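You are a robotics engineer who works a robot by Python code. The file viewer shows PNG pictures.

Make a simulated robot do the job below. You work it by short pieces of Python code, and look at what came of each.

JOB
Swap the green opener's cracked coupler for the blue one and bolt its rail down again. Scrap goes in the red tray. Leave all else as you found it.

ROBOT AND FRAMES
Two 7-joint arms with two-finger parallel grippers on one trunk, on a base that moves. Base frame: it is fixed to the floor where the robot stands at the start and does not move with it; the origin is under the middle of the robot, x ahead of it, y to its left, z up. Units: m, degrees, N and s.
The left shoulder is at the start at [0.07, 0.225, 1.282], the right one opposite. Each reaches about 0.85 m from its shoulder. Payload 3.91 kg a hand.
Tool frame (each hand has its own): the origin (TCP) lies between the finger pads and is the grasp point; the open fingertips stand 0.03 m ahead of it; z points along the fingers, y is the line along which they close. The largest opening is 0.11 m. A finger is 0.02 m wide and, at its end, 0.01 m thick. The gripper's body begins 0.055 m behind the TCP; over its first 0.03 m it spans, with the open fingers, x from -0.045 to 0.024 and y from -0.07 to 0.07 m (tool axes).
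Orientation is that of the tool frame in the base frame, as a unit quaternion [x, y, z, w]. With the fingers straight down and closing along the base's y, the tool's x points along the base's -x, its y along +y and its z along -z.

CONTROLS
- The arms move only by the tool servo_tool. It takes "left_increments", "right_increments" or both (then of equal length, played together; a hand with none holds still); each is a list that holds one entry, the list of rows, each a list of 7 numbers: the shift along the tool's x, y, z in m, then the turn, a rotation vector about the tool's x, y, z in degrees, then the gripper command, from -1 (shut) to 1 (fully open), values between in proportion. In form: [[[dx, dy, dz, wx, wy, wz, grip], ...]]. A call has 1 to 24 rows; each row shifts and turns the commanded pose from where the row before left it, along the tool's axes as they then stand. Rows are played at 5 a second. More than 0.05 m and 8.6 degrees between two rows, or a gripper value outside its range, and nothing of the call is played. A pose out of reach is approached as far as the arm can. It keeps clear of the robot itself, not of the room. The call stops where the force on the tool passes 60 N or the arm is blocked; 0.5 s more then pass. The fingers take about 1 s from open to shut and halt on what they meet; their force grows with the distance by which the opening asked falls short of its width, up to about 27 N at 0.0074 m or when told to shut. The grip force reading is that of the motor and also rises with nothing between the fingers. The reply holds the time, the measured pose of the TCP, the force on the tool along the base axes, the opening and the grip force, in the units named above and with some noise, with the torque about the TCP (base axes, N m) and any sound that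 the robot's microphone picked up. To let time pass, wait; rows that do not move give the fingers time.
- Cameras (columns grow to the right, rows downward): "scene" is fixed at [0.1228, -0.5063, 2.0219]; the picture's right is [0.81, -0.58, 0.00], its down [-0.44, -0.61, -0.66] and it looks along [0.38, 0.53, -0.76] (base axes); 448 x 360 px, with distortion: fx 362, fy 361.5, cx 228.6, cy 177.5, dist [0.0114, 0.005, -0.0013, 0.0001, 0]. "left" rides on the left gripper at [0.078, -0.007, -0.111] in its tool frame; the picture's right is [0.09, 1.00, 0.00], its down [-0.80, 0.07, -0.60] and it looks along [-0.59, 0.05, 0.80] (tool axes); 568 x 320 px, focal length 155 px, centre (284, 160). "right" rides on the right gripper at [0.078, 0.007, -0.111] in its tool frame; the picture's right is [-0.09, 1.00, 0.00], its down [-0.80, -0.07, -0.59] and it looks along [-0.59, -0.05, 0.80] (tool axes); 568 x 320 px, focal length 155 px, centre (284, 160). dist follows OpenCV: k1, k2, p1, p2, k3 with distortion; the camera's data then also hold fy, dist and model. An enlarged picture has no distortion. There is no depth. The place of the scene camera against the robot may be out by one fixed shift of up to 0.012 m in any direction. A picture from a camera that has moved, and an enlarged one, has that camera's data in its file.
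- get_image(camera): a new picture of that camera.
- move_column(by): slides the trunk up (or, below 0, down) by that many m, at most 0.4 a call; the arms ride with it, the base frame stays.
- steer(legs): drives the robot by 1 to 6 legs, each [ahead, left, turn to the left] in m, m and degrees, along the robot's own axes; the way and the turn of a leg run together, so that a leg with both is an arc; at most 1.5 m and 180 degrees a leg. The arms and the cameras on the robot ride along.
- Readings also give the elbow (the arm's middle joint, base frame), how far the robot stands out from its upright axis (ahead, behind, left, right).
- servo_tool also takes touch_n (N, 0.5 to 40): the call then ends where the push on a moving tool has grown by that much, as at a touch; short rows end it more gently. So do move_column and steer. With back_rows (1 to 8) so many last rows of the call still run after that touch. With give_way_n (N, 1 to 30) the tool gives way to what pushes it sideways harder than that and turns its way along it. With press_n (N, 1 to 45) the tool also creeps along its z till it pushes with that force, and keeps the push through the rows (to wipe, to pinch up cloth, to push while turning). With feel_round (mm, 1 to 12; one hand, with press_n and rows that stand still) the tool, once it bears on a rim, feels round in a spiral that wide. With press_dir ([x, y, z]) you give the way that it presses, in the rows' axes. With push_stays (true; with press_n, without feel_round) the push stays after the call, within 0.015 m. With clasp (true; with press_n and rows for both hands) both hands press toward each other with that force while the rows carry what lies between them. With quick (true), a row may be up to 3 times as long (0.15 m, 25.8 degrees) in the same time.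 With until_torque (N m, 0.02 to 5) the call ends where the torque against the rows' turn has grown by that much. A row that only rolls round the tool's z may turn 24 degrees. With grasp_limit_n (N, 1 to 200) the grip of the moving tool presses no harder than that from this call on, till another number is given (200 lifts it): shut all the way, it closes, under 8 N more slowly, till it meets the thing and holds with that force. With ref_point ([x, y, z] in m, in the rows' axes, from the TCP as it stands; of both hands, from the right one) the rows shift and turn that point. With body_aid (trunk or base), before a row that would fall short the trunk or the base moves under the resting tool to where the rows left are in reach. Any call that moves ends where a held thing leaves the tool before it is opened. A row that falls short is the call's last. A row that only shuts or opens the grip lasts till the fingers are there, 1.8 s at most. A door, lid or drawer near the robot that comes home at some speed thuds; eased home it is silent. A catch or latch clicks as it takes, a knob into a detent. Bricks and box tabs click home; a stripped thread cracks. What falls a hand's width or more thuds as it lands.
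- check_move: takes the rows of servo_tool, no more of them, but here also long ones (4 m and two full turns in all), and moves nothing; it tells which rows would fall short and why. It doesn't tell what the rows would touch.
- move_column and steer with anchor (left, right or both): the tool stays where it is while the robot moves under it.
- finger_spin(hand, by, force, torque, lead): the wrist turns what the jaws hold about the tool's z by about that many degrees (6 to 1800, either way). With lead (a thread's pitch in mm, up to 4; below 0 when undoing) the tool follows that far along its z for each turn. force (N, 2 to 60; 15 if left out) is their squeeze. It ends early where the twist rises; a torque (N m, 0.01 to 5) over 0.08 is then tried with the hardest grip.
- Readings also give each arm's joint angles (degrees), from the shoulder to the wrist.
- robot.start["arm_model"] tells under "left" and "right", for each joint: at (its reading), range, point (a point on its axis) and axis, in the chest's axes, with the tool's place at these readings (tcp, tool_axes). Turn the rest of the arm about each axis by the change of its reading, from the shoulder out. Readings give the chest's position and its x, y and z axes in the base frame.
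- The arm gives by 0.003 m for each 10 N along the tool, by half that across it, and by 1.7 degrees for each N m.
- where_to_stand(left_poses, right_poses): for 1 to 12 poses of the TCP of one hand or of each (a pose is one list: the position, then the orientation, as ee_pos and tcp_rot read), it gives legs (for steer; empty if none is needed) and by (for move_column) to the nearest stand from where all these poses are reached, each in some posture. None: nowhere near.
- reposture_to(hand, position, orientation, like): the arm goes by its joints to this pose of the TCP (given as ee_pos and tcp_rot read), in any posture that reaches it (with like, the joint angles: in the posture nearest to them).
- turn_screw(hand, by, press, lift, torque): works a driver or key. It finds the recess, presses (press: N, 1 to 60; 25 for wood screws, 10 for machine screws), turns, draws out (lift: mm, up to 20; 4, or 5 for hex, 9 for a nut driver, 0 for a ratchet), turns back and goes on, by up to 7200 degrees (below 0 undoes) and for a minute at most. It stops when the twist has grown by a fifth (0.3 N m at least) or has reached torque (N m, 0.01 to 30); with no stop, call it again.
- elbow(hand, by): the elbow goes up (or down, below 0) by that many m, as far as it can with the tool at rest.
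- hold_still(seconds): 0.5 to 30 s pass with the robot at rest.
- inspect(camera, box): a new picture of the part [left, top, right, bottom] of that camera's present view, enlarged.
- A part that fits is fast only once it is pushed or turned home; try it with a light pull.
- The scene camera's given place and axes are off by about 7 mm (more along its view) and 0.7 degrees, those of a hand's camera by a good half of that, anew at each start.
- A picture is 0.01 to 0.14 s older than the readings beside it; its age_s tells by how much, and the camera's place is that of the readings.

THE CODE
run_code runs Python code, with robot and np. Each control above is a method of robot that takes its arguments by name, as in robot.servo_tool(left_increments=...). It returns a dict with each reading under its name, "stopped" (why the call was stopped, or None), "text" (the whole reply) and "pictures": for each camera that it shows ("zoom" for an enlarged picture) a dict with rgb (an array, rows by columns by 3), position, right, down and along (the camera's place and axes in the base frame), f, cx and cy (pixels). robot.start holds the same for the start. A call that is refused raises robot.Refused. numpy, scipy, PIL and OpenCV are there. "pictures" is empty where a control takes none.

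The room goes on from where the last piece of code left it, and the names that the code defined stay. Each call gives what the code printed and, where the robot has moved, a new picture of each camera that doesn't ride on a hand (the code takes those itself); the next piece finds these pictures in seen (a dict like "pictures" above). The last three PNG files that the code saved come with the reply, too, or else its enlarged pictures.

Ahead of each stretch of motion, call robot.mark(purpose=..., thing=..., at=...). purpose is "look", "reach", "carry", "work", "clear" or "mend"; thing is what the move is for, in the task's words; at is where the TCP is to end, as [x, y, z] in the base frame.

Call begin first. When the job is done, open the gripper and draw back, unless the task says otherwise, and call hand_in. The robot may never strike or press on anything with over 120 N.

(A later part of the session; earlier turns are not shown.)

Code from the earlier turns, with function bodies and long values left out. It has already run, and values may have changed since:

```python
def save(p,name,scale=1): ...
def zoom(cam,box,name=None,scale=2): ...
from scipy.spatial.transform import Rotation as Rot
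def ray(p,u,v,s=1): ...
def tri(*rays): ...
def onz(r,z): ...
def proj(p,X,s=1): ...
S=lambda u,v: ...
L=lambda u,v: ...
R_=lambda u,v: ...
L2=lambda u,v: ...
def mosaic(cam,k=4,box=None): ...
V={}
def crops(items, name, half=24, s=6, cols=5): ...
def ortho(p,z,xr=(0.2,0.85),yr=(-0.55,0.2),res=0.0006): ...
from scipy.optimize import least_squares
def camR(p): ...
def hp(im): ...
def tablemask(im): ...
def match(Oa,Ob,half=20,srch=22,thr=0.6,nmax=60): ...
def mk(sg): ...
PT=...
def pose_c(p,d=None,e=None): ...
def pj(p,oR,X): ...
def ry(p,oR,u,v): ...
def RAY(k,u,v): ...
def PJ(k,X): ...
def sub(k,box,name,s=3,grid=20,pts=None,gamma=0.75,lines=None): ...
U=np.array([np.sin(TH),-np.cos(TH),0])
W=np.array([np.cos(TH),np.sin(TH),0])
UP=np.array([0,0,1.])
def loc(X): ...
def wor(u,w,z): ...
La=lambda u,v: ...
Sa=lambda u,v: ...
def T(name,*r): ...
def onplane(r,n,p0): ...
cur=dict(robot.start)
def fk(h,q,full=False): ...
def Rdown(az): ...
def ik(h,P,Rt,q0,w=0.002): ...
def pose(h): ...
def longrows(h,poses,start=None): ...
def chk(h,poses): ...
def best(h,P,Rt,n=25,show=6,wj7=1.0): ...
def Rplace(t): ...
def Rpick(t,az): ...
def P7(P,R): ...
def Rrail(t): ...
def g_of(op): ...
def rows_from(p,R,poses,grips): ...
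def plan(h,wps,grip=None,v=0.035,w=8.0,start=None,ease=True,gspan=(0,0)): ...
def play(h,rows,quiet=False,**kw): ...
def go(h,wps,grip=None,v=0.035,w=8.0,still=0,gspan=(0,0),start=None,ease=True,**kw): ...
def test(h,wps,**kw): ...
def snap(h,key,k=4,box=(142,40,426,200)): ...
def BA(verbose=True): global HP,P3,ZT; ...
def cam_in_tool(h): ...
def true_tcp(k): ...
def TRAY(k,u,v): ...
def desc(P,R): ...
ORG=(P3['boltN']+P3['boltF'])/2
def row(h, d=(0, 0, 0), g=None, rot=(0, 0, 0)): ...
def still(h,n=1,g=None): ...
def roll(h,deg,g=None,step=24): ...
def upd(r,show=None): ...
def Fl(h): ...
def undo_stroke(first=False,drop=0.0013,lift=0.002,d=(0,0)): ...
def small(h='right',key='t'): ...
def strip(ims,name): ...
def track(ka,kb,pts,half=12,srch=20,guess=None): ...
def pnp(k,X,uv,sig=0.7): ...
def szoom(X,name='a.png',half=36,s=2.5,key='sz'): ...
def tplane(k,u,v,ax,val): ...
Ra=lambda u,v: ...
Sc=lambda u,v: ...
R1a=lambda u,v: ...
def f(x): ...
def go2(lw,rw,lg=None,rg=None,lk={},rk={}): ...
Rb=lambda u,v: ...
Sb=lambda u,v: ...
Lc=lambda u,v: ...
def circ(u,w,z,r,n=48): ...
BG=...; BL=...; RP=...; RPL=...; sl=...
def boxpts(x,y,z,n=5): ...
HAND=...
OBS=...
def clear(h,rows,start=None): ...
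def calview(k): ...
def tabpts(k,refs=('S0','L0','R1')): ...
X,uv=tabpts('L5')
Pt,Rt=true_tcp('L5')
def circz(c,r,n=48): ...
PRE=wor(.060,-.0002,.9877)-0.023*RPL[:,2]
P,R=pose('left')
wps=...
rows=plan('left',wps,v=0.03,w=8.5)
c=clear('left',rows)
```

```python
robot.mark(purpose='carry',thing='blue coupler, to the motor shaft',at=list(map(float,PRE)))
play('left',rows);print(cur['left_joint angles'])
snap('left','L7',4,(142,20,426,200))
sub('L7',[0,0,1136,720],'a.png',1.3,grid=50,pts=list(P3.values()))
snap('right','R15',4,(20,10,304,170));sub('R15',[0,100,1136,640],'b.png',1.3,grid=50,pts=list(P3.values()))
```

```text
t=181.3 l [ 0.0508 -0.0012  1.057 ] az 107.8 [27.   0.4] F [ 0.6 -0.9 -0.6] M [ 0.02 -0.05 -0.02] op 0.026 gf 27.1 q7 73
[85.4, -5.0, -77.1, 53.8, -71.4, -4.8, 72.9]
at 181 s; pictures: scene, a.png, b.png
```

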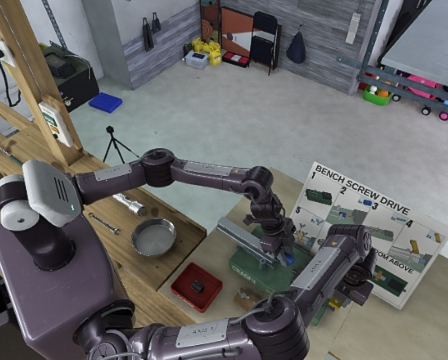

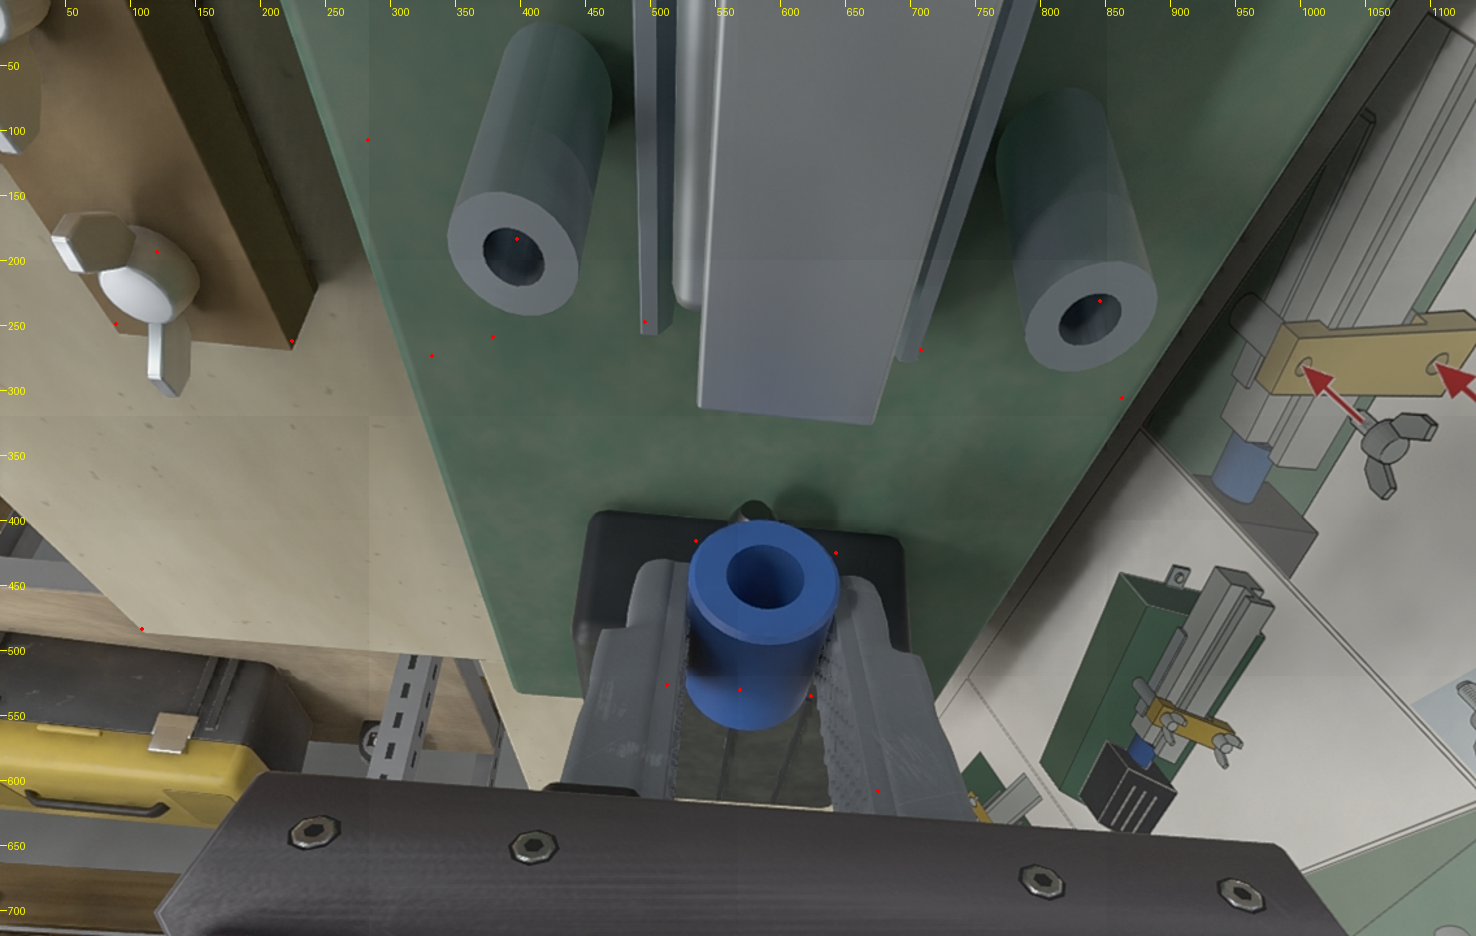

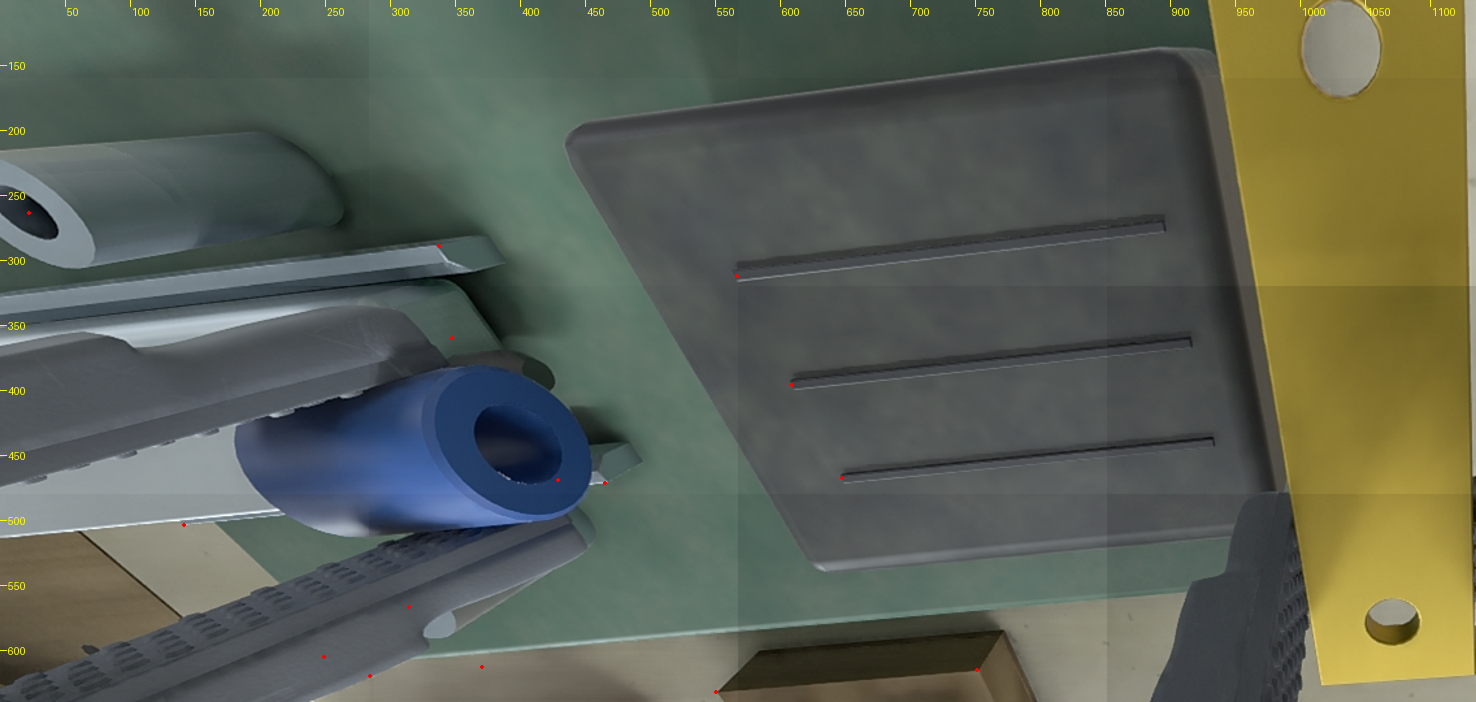

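```python
pnp('L7',[P3[n] for n in ('postN','postF','guideN+','gF+o','blkC','blkB','tabcorner')],np.array([(514,257.5),(1090,320),(640.5,333),(915,362),(292.5,350),(119,333),(142,632.5)])/1.3)
nn=['ribF','ribM','ribN','gF+o','blkD'];u13=[[o for o in PT[n] if o[0]=='R13'][0][1:] for n in nn]
u15=track('R13','R15',u13,half=7,srch=10);print(u15)
pnp('R15',[P3[n] for n in nn],u15)
Pt,Rt=true_tcp('L7')
ct=np.array([-0.0006,0,0.023]);at=-np.array([0.8923,0,-0.4515])
print('from left hand: centre',loc(Pt+Rt@ct),'axis',np.degrees(np.arcsin([(Rt@at)@W,(Rt@at)[2]])))
def cyl(x):
    c=wor(*x[:3]);a=U+x[3]*W+x[4]*UP;a/=np.linalg.norm(a);e1=np.cross(UP,a);e1/=np.linalg.norm(e1);e2=np.cross(a,e1)
    t=np.linspace(0,2*np.pi,721)
    return c,a,lambda s,r:c+s*a+r*(np.outer(np.cos(t),e1)+np.outer(np.sin(t),e2))
def f(x):
    c,a,ring=cyl(x)
    r=[PJ('L7',c-.018*a)-np.array((765,576.5))/1.3,PJ('R15',c+.018*a)-(np.array((518,443.5))/1.3+(0,100))]
    r.append([PJ('L7',ring(.017,.0137))[:,1].max()-730/1.3,PJ('R15',ring(-.017,.0137))[:,0].min()-235/1.3])
    r.append([(x[3]-(Rt@at)@W)/0.004,(x[4]-(Rt@at)[2])/0.01])
    return np.concatenate(r)
s=least_squares(f,[.06,0,1.037,0,0],x_scale=0.001);print(s.x,np.degrees(s.x[3:]),s.fun)
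CP=s.x
c,a,ring=cyl(s.x);ln=[ring(-.017,.0137),ring(.017,.0137),ring(-.018,.007),ring(.018,.007)]
print('motor tip',loc(onz(RAY('L7',754.5/1.3,511/1.3),.9877)),'rail front',loc(onz(RAY('L7',698/1.3,407/1.3),1.0185)),loc(onz(RAY('L7',873/1.3,424/1.3),1.0185)))
strip([sub('L7',[500,370,680,590],None,3,grid=0,lines=ln),sub('R15',[160,330,480,550],None,3,grid=0,lines=ln)],'a.png')
```

```text
L7 res 1.9 true loc [ 0.0487 -0.001   1.0573] az 107.87 z(uw) [27.08  0.4 ] | read loc [ 0.0508 -0.0012  1.057 ] az 107.75 z(uw) [27.01  0.37]
[[566.6681 311.374    0.9485]
 [610.0116 395.6136   0.9657]
 [647.8935 468.0209   0.9519]
 [337.2765 289.1993   0.9651]
 [551.6406 632.2137   0.9935]]
R15 res 0.5 true loc [ 0.235  -0.0299  1.0757] az 17.10 z(uw) [ 0.19 -0.08] | read loc [ 0.2341 -0.0309  1.0747] az 17.14 z(uw) [ 0.1  -0.13]
from left hand: centre [ 0.0597 -0.0008  1.0371] axis [0.4753 0.2438]
[ 0.06   -0.0008  1.0369  0.008   0.0039] [0.4603 0.2228] [-0.1214 -0.0855  0.0119 -0.1098  0.1131 -0.0265 -0.0655 -0.0365]
motor tip [ 0.0806 -0.0003  0.9877] rail front [ 0.0219 -0.0151  1.0185] [0.0218 0.0145 1.0185]
at 181 s; pictures: a.png
```

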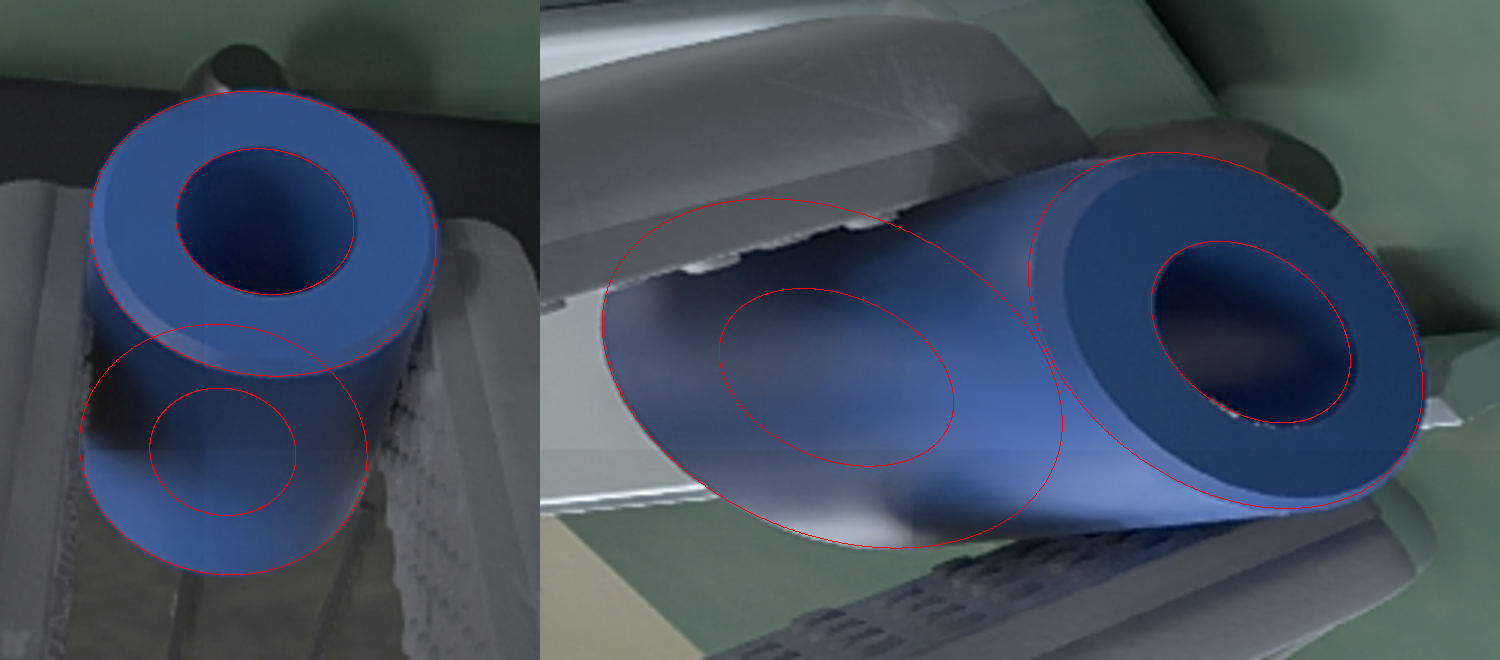

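```python
r=play('left',[row('left',(0,.0007,-.005),rot=(-.3,.2,-.45))]+[row('left',(0,0,-.005))]*8+[row('left',(0,0,-.0035))],touch_n=4)
snap('left','L8',4,(142,40,426,200))
sub('L8',[0,0,1136,640],'a.png',1.3,grid=50,pts=list(P3.values()))
snap('right','R16',4,(20,10,304,170));sub('R16',[250,230,700,520],'b.png',2.5,grid=50)
```

```text
t=183.8 l [ 0.0507 -0.0002  1.0079] az 107.5 [26.5  0.1] F [-0.1  0.  -0.5] M [-0.01  0.   -0.01] op 0.026 gf 27.0 q7 69
at 184 s; pictures: scene, a.png, b.png
```

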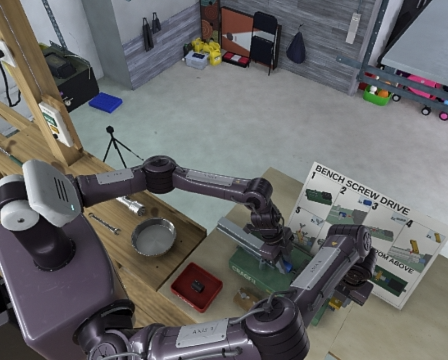

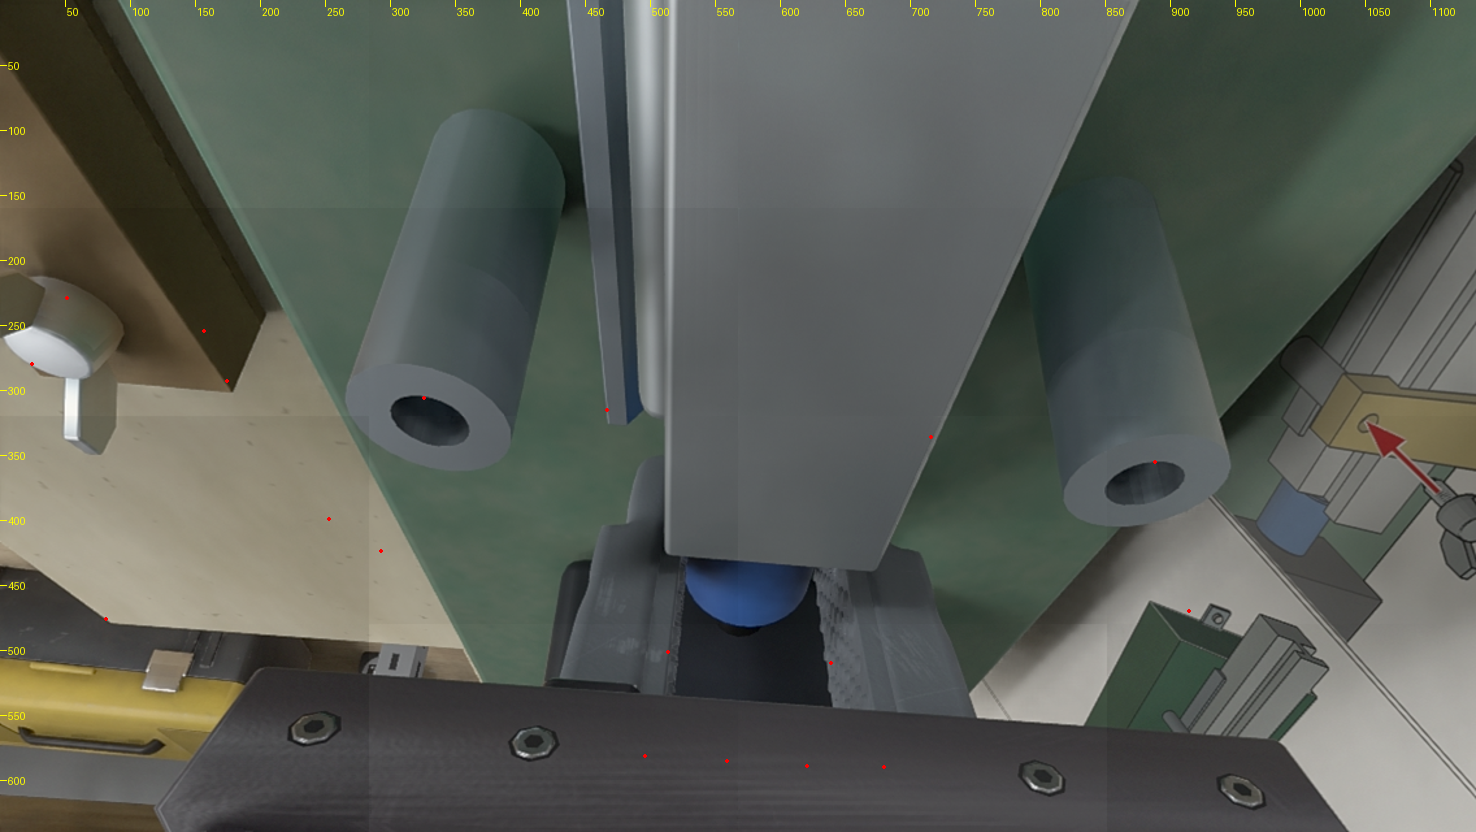

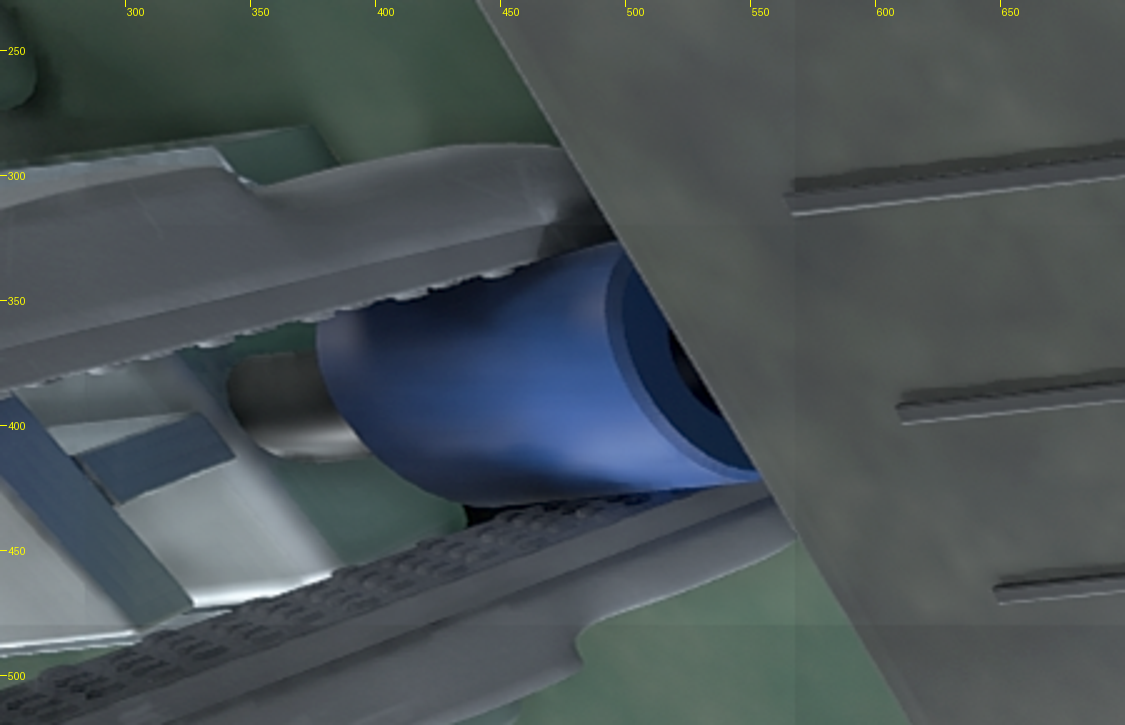

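```python
Pt,Rt=true_tcp('L7');c,a,_=cyl(CP);ct=Rt.T@(c-Pt);at=Rt.T@a
pnp('L8',[P3[n] for n in ('postN','postF','guideN+','blkC','tabcorner')],np.array([(430,420.5),(1144.5,482.5),(608,423),(232.5,391.5),(108,623.5)])/1.3)
Pt,Rt=true_tcp('L8');print('centre',loc(Pt+Rt@ct),'axis',np.degrees(np.arcsin([(Rt@at)@W,(Rt@at)[2]])))
```

```text
L8 res 1.5 true loc [0.0494 0.0001 1.0078] az 107.59 z(uw) [26.55 -0.11] | read loc [ 0.0507 -0.0002  1.0079] az 107.54 z(uw) [26.49  0.07]
centre [ 0.0605 -0.      0.9873] axis [ 0.0099 -0.3079]
at 184 s; pictures: none, as the robot has not moved
```

```python
robot.mark(purpose='work',thing='blue coupler',at=list(map(float,PRE+0.0193*U)))
r=play('left',[row('left',(.004,-.0001,.0003))]+[row('left',(.004,0,0))]*2+[row('left',(.002,0,0))]*5+still('left',2),touch_n=22)
print(r['text'][:300])
snap('left','L9',4,(142,60,426,200))
sub('L9',[0,0,1136,560],'a.png',1.3,grid=50)
```

```text
t=186.0 l [0.0716 0.0001 1.0089] az 107.6 [26.4  0. ] Fm [-4.6 -0.4  0.9] M [-0.02  0.06  0.05] op 0.026 gf 27.1 q7 67
time: 186.0
left_ee_pos: [0.5827, -0.1875, 1.0089]
left_tcp_rot: [0.575, 0.786, -0.135, 0.184]
left_ft_force: [-0.6, 4.8, 0.7]
left_mean force: [-1.82, 4.28, 0.94]
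left_moment: [0.05, 0.04, 0.05]
left_opening: 0.026
left_grip_force: 27.1
left_joint angles: [82.3, -11.6, -80.7, 42.3, -66.6, -3.6, 67.
at 186 s; pictures: scene, a.png
```

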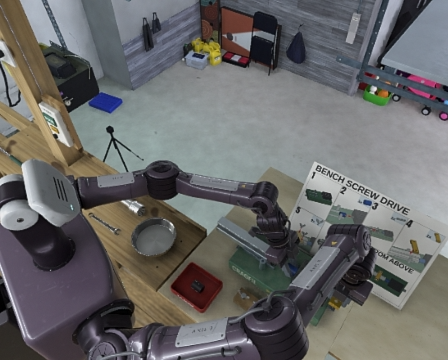

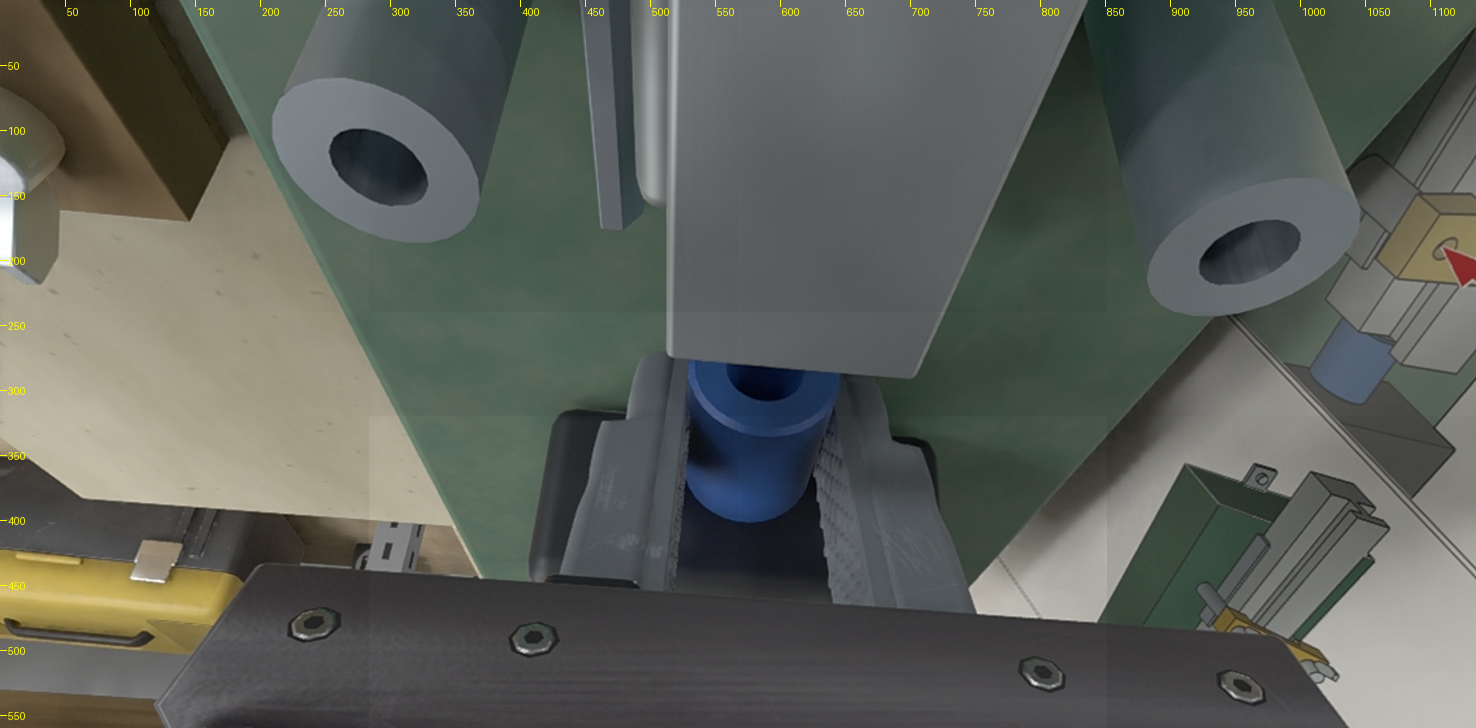

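```python
pnp('L9',[P3[n] for n in ('postN','postF','guideN+','blkC','tabcorner')],np.array([(378.5,168),(1249.5,253),(600.5,228),(189,221),(81,497.5)])/1.3)
Pt,Rt=true_tcp('L9');print('centre',loc(Pt+Rt@ct),'axis',np.degrees(np.arcsin([(Rt@at)@W,(Rt@at)[2]])))
print('rail front',loc(onz(RAY('L9',668/1.3,357/1.3),1.0185)))
snap('right','R17',4,(20,10,304,170))
strip([sub(k,[380,270,680,470],None,2.3,grid=50) for k in('R13','R17')],'a.png')
```

```text
L9 res 1.5 true loc [0.0689 0.0001 1.0085] az 107.68 z(uw) [26.51 -0.09] | read loc [0.0716 0.0001 1.0089] az 107.63 z(uw) [26.38  0.02]
centre [ 0.08  -0.     0.988] axis [ 0.0836 -0.3549]
rail front [ 0.0222 -0.0151  1.0185]
at 186 s; pictures: a.png
```

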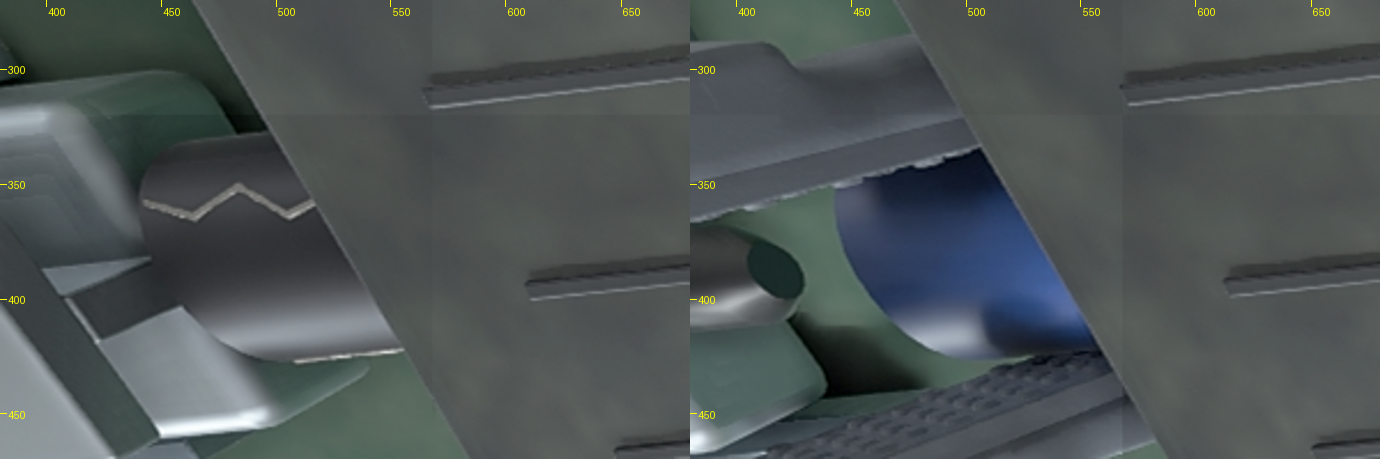

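```python
r=play('left',[row('left',(.0012,0,0))]*2+still('left',2),touch_n=20)
def cpos(key):
    snap('left',key,4,(142,60,426,200))
    u0=np.array([(378.5,168),(1249.5,253),(600.5,228),(189,221),(81,497.5)])/1.3
    u1=track('L9',key,u0,half=42,srch=25)
    pnp(key,[P3[n] for n in ('postN','postF','guideN+','blkC','tabcorner')],u1)
    Pt,Rt=true_tcp(key);print('centre',loc(Pt+Rt@ct),'in hand shift',(track('L9',key,[(578,392)],half=20)[0]-(578,392,0)).round(2))
cpos('L10')
```

```text
t=187.0 l [0.0716 0.0001 1.0089] az 107.6 [26.2 -0.2] Fm [-10.3  -1.9   1.4] M [0.03 0.06 0.02] op 0.026 gf 27.3 q7 67
L10 res 2.1 true loc [0.069  0.0002 1.0086] az 107.63 z(uw) [26.35 -0.17] | read loc [0.0716 0.0001 1.0089] az 107.59 z(uw) [26.25 -0.22]
centre [0.08   0.0001 0.9881] in hand shift [1.09 0.03 0.99]
at 187 s; pictures: scene, 439_zoom.png, 440_zoom.png, 441_zoom.png
```

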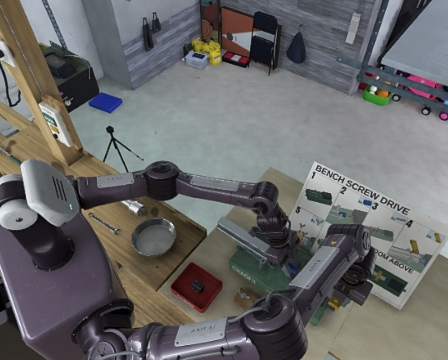

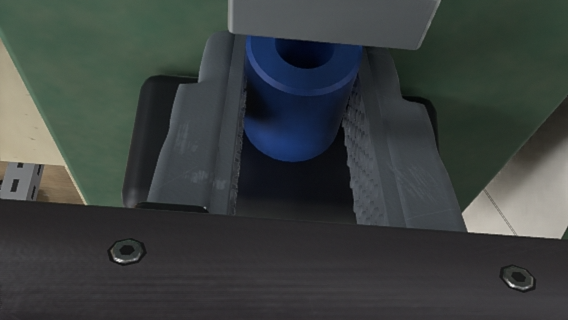

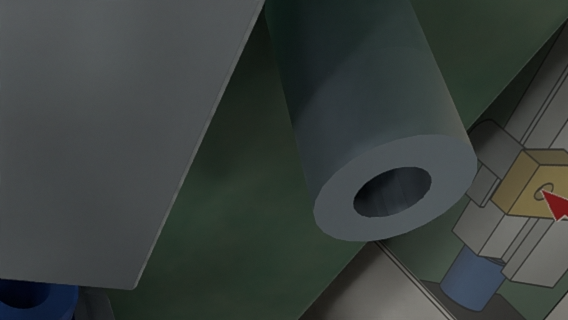

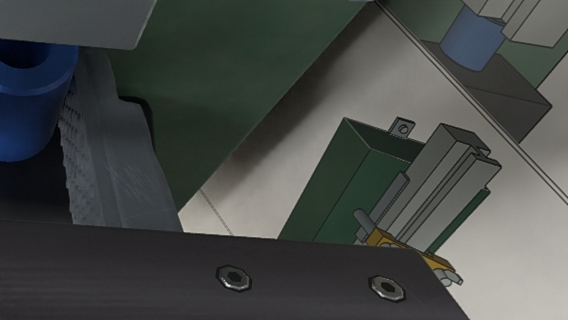

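```python
r=play('left',[row('left',(-.0028,0,0))]*2+still('left',2))
cpos('L11');sub('L11',[400,200,760,500],'a.png',2,grid=50)
```

```text
t=188.6 l [ 0.0686 -0.0001  1.0082] az 107.5 [26.6 -0.1] Fm [-0.4 -0.1 -0.2] M [-0.04  0.01  0.01] op 0.026 gf 26.3 q7 67
L11 res 1.2 true loc [0.0669 0.0002 1.0081] az 107.54 z(uw) [26.69 -0.09] | read loc [ 0.0686 -0.0001  1.0082] az 107.49 z(uw) [26.6  -0.13]
centre [0.0781 0.0001 0.9877] in hand shift [0.38 0.16 1.  ]
at 189 s; pictures: scene, a.png
```

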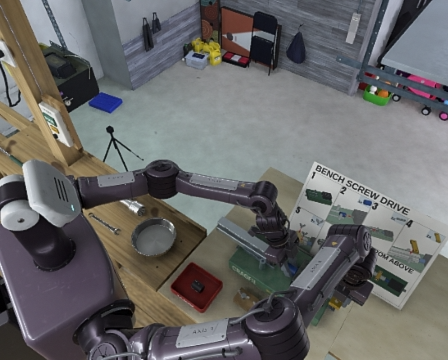

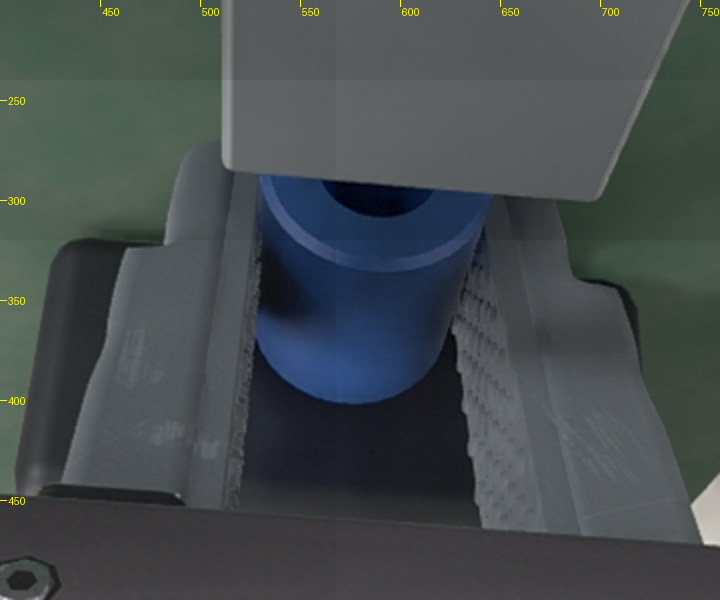

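```python
q=np.array([(770,541),(712,640),(890,627),(832,728),(760,668),(595,209)])/2.5
print(track('S2','S3',q,half=7,srch=4)-np.c_[q,np.zeros(len(q))])
q=np.array([(447,360),(465,364),(483,352),(505,363),(436,212),(338,290)],float)
print(track('R13','R14',q,half=9,srch=6,guess=q-(0,160))-np.c_[q-(0,160),np.zeros(len(q))])
# crack in hand before/after the pull
V['L3']['e']=np.zeros(6)
P2,R2=true_tcp('L2');X=tri(RAY('L2',480+352/4,360+253/4),Ra(737,296))[0];print(loc(X))
Xt=R2.T@(X-(P2-0.0011*W-0.0046*UP));print('expected px',pj(V['L3'],cam_in_tool('left'),Xt),'seen',(100+452/2.5,100+408/2.5))
print('base top',loc(tri(Rb(780,285),Sb(668,470))[0]),loc(tri(Rb(990,590),Sb(542,653))[0]))
print(cur['text'])
strip([sub('S2',[260,190,380,310],None,5,grid=0),sub('S3',[260,190,380,310],None,5,grid=0)],'a.png')
sub('L4',[1400,100,1704,420],'b.png',3,gamma=.5)
sub('R7',[640,0,860,110],'c.png',5,gamma=.5)
```

```text
[[-0.0963  0.0458  0.8324]
 [ 0.0236  0.038   0.9376]
 [ 0.0113 -0.0152  0.9987]
 [-0.0164  0.0141  0.9978]
 [-0.0109 -0.0027  0.9991]
 [ 0.0326 -0.0098  0.998 ]]
[[ 2.4382 -0.1427  0.888 ]
 [ 0.9554 -0.1415  0.958 ]
 [ 1.0522 -0.4478  0.9448]
 [ 0.7069 -0.3947  0.9558]
 [ 0.2047 -0.2273  0.7938]
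 [ 2.018  -0.0896  0.9471]]
[0.0931 0.0058 0.9992]
expected px [[279.806  264.3883]] seen (280.8, 263.2)
base top [0.0347 0.0221 0.9737] [ 0.0352 -0.0275  0.9734]
time: 188.6
left_ee_pos: [0.5817, -0.1847, 1.0082]
left_tcp_rot: [0.576, 0.785, -0.137, 0.185]
left_ft_force: [-0.5, 0.1, 0.2]
left_mean force: [-0.21, 0.34, -0.17]
left_moment: [0.0, 0.04, 0.01]
left_opening: 0.026
left_grip_force: 26.3
left_joint angles: [82.0, -10.4, -80.4, 44.1, -66.6, -4.0, 67.4]
left_elbow: [0.3596, 0.1507, 1.2402]
right_ee_pos: [0.6022, -0.3518, 1.074]
right_tcp_rot: [0.989, 0.149, -0.001, 0.001]
right_ft_force: [-0.2, 0.0, -1.6]
right_mean force: [-0.01, -0.23, -1.74]
right_moment: [-0.01, 0.05, 0.03]
right_opening: 0.0296
right_grip_force: 27.2
right_joint angles: [118.3, 33.2, -136.4, 64.5, -72.7, 33.4, -80.3]
right_elbow: [0.3043, -0.3779, 1.3912]
left joints allow a turn about the tool's z of: [300.0, -130.0]
trunk travel left (down, up): [-0.775, 0.165]
robot x, y, heading: [-0.0049, 0.0005, -0.2]
stands out: [0.704, 0.265, 0.287, 0.458]
chest position: [0.0063, -0.0019, 1.2808]
chest axes: [[1.0, 0.0, -0.0055], [0.0, 1.0, 0.002], [0.0055, -0.002, 1.0]]
at 189 s; pictures: a.png, b.png, c.png
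```

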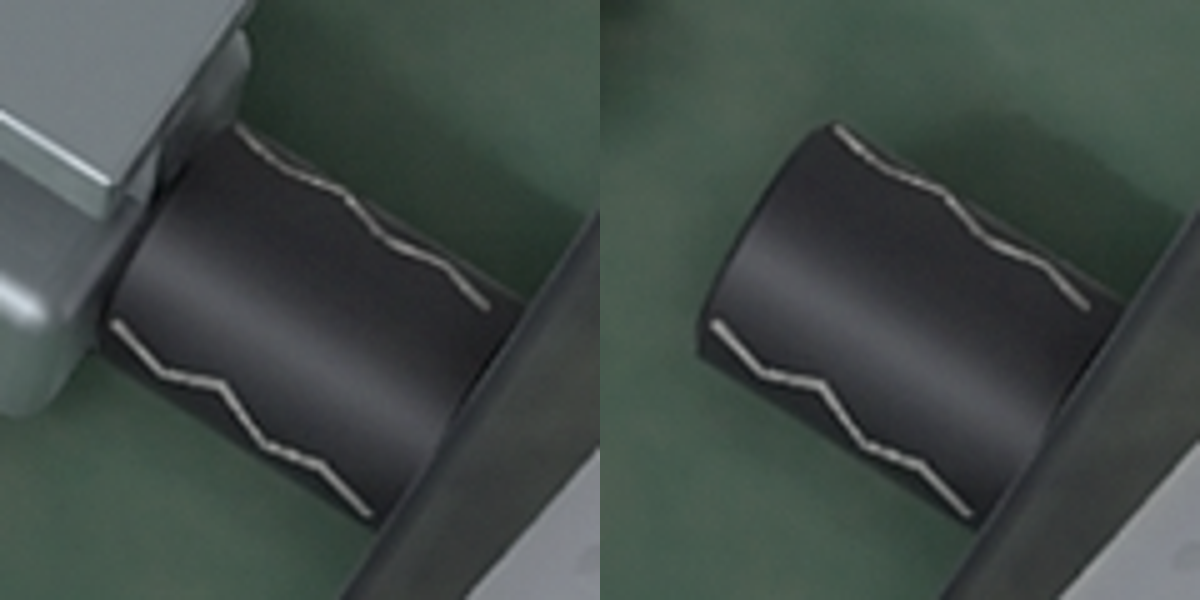

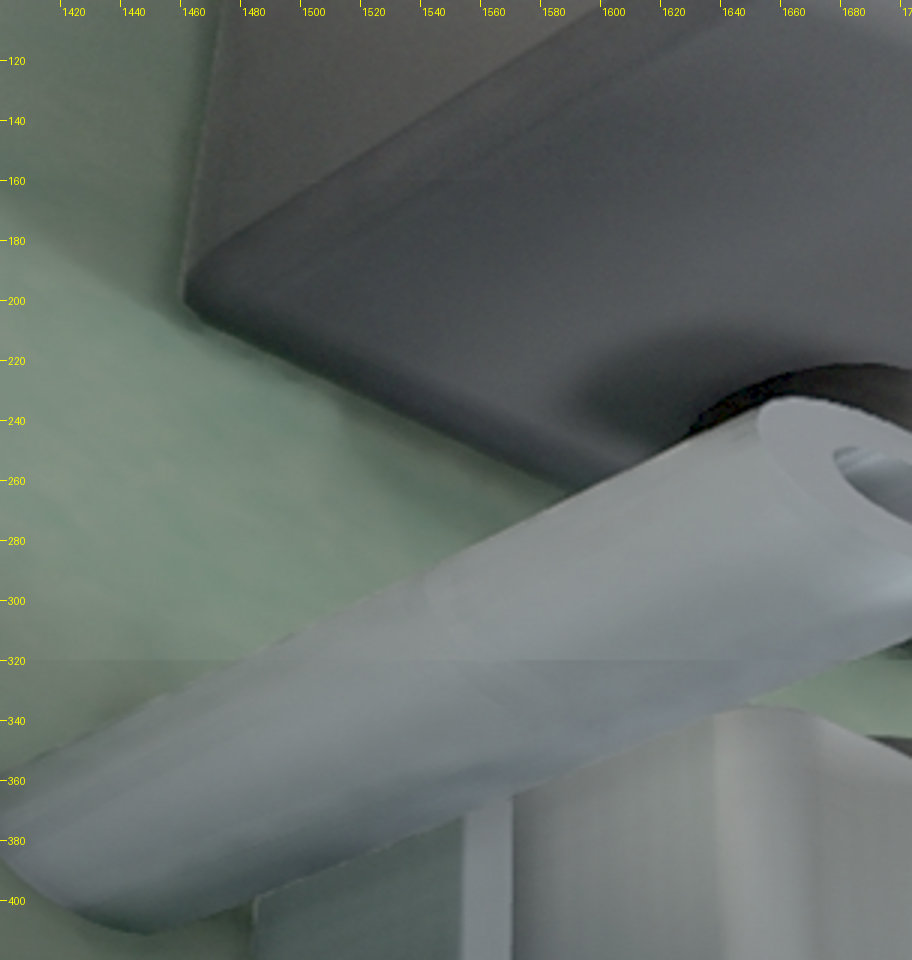

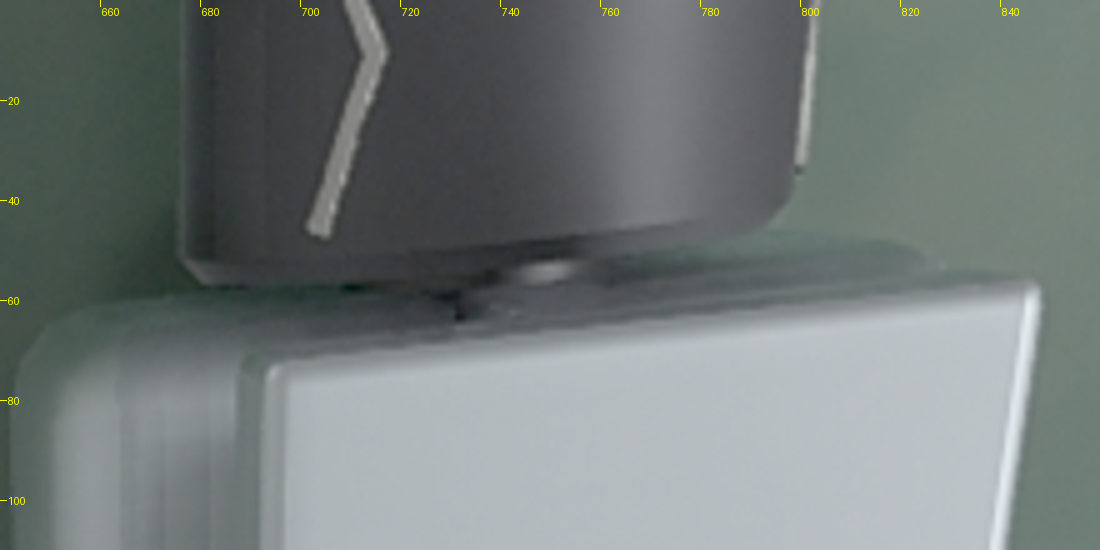

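```python
r=play('left',[row('left',(-.00425,0,-.0001))]*4,touch_n=6)
r=play('left',[row('left',(.0045,-.0001,0))]*2+[row('left',(.003,0,0))]*3+[row('left',(.002,0,0))]*7+still('left',2),touch_n=30)
cpos('L12');sub('L12',[400,200,760,500],'a.png',2,grid=50)
```

```text
t=190.5 l [0.0537 0.001  1.0077] az 107.4 [26.5 -0.1] F [-0.4 -0.2 -0.4] M [-0.02 -0.    0.01] op 0.026 gf 26.9 q7 69
t=193.5 l [ 0.0722 -0.0004  1.0076] az 107.6 [25.2 -0.4] Fm [-27.1  -6.6  -0.4] M [-0.06  0.32 -0.06] op 0.026 gf 27.4 q7 65
L12 res 3.3 true loc [ 0.0697 -0.0001  1.008 ] az 107.67 z(uw) [25.47 -0.44] | read loc [ 0.0722 -0.0004  1.0076] az 107.60 z(uw) [25.23 -0.4 ]
centre [ 0.0805 -0.0003  0.9873] in hand shift [0.19 0.19 1.  ]
at 194 s; pictures: scene, a.png
```

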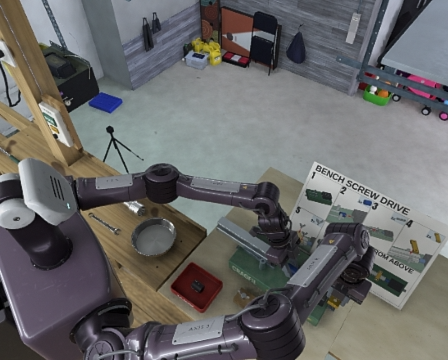

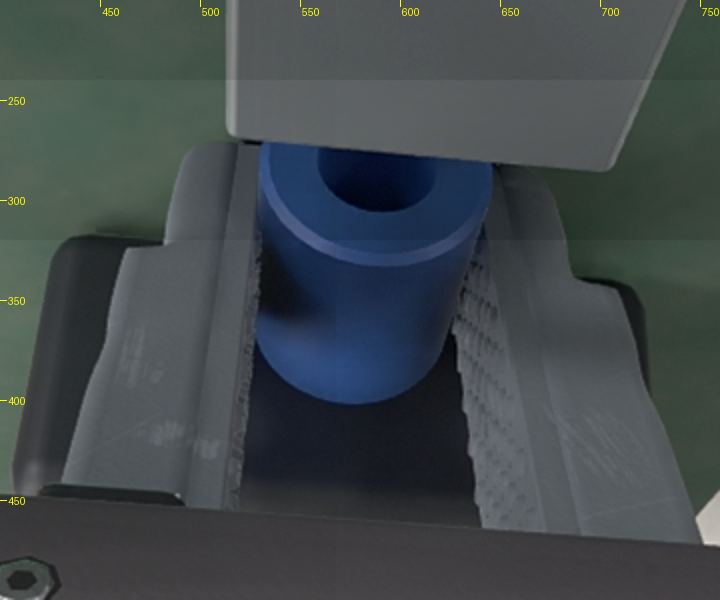

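```python
r=play('left',[row('left',(-.0047,0,0))]*3+still('left',3))
cpos('L13');sub('L13',[400,200,760,500],'a.png',2,grid=50)
```

```text
t=194.8 l [ 0.0717 -0.0004  1.0071] az 107.4 [26.3 -0.2] Fm [-3.5 -0.   0.6] M [0.03 0.05 0.03] op 0.026 gf 27.0 q7 67
L13 res 1.2 true loc [ 0.0692 -0.0001  1.0073] az 107.53 z(uw) [26.41 -0.13] | read loc [ 0.0717 -0.0004  1.0071] az 107.40 z(uw) [26.34 -0.19]
centre [ 0.0803 -0.0002  0.9868] in hand shift [0.51 0.24 0.99]
at 195 s; pictures: scene, a.png
```

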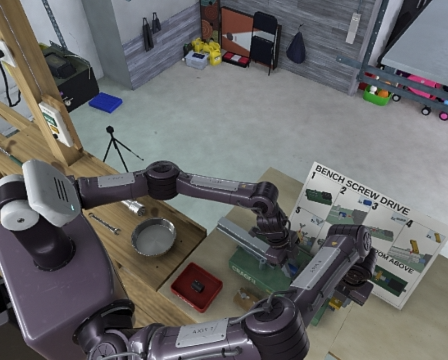

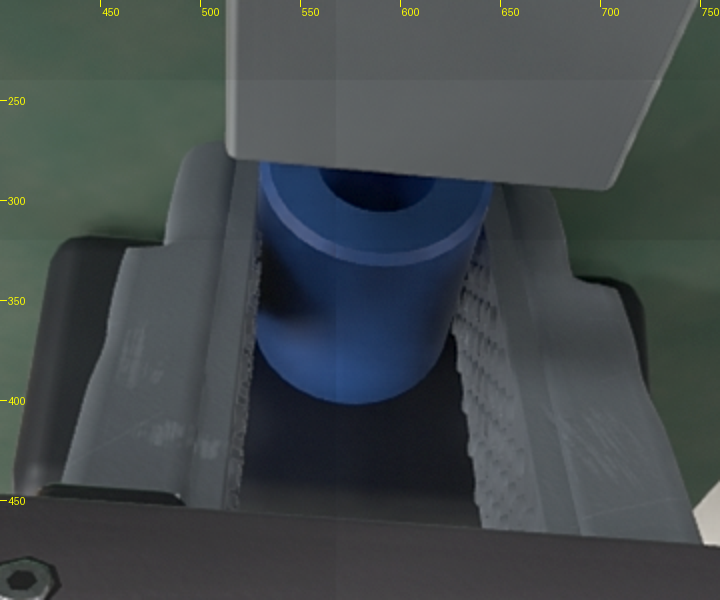

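```python
r=play('left',[row('left',(-.0025,0,0))]+still('left',3))
cpos('L14');sub('L14',[400,200,760,500],'a.png',1,grid=50);print(cur['robot x, y, heading'])
```

```text
t=195.7 l [0.0682 0.0006 1.008 ] az 107.5 [26.6 -0.1] Fm [0.1 0.  0.1] M [ 0.02 -0.02  0.01] op 0.026 gf 27.0 q7 67
L14 res 1.3 true loc [0.0666 0.0001 1.0074] az 107.58 z(uw) [26.69 -0.11] | read loc [0.0682 0.0006 1.008 ] az 107.49 z(uw) [26.6  -0.13]
centre [0.0777 0.     0.9869] in hand shift [0.09 0.37 0.99]
[-0.0049, 0.0005, -0.2]
at 196 s; pictures: scene, a.png
```

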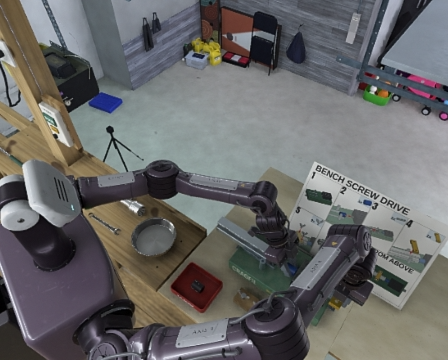

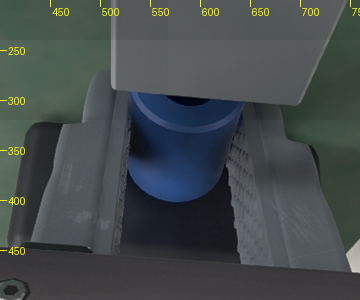

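```python
r=play('left',[row('left',(.0025,-.0001,.0002)),row('left',(.0012,0,0))],touch_n=12)
robot.mark(purpose='clear',thing='blue coupler',at=list(map(float,wor(.06,0,1.055))))
play('left',still('left',1,g_of(0.046)))
P,R=pose('left');P=P-0.002*U
RG2=wor(-.075,-.0002,1.016)-0.02*RPL[:,2]
robot.mark(purpose='reach',thing='rail',at=list(map(float,RG2)))
wps=[(P+UP*0.03-U*0.008,RPL),(wor(.035,0,1.064),RPL),(wor(-.055,0,1.064),RPL),(RG2,RPL)]
rows=plan('left',wps,v=0.025,start=(P,R));clear('left',rows);test('left',wps,v=0.025,start=(P,R))
play('left',rows)
snap('left','L15',4,(142,40,426,200))
sub('L15',[0,0,1136,640],'a.png',1.3,grid=50,pts=list(P3.values()))
V['S5']=robot.inspect(camera='scene',box=[240,222,312,280])['pictures']['zoom']
szoom(wor(0.02,0,1.0),'b.png',key='S5')
```

```text
t=196.3 l [ 0.0718 -0.0008  1.008 ] az 107.5 [26.4 -0.2] F [-2.7  0.7 -0.4] M [ 0.03  0.05 -0.03] op 0.026 gf 26.8 q7 67
t=197.1 l [ 0.073  -0.0009  1.0088] az 107.3 [26.7  0.2] Fm [-1.  -0.  -0.2] M [-0.   -0.01  0.  ] op 0.0461 gf 0.0 q7 67
{('fing', 'rail'): (0.0, 8), ('fing', 'posts'): (0.014, 4), ('fing', 'base'): (0.012, 0), ('fing', 'motor'): (0.003, 0), ('body', 'rail'): (0.033, 0)}
10 every row is in reach
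t=199.5 l [-0.0833 -0.001   1.0339] az 107.4 [27.1 -0.2] F [-0.3 -0.   0.1] M [-0.    0.02 -0.02] op 0.0461 gf 0.1 q7 78
at 200 s; pictures: scene, a.png, b.png
```

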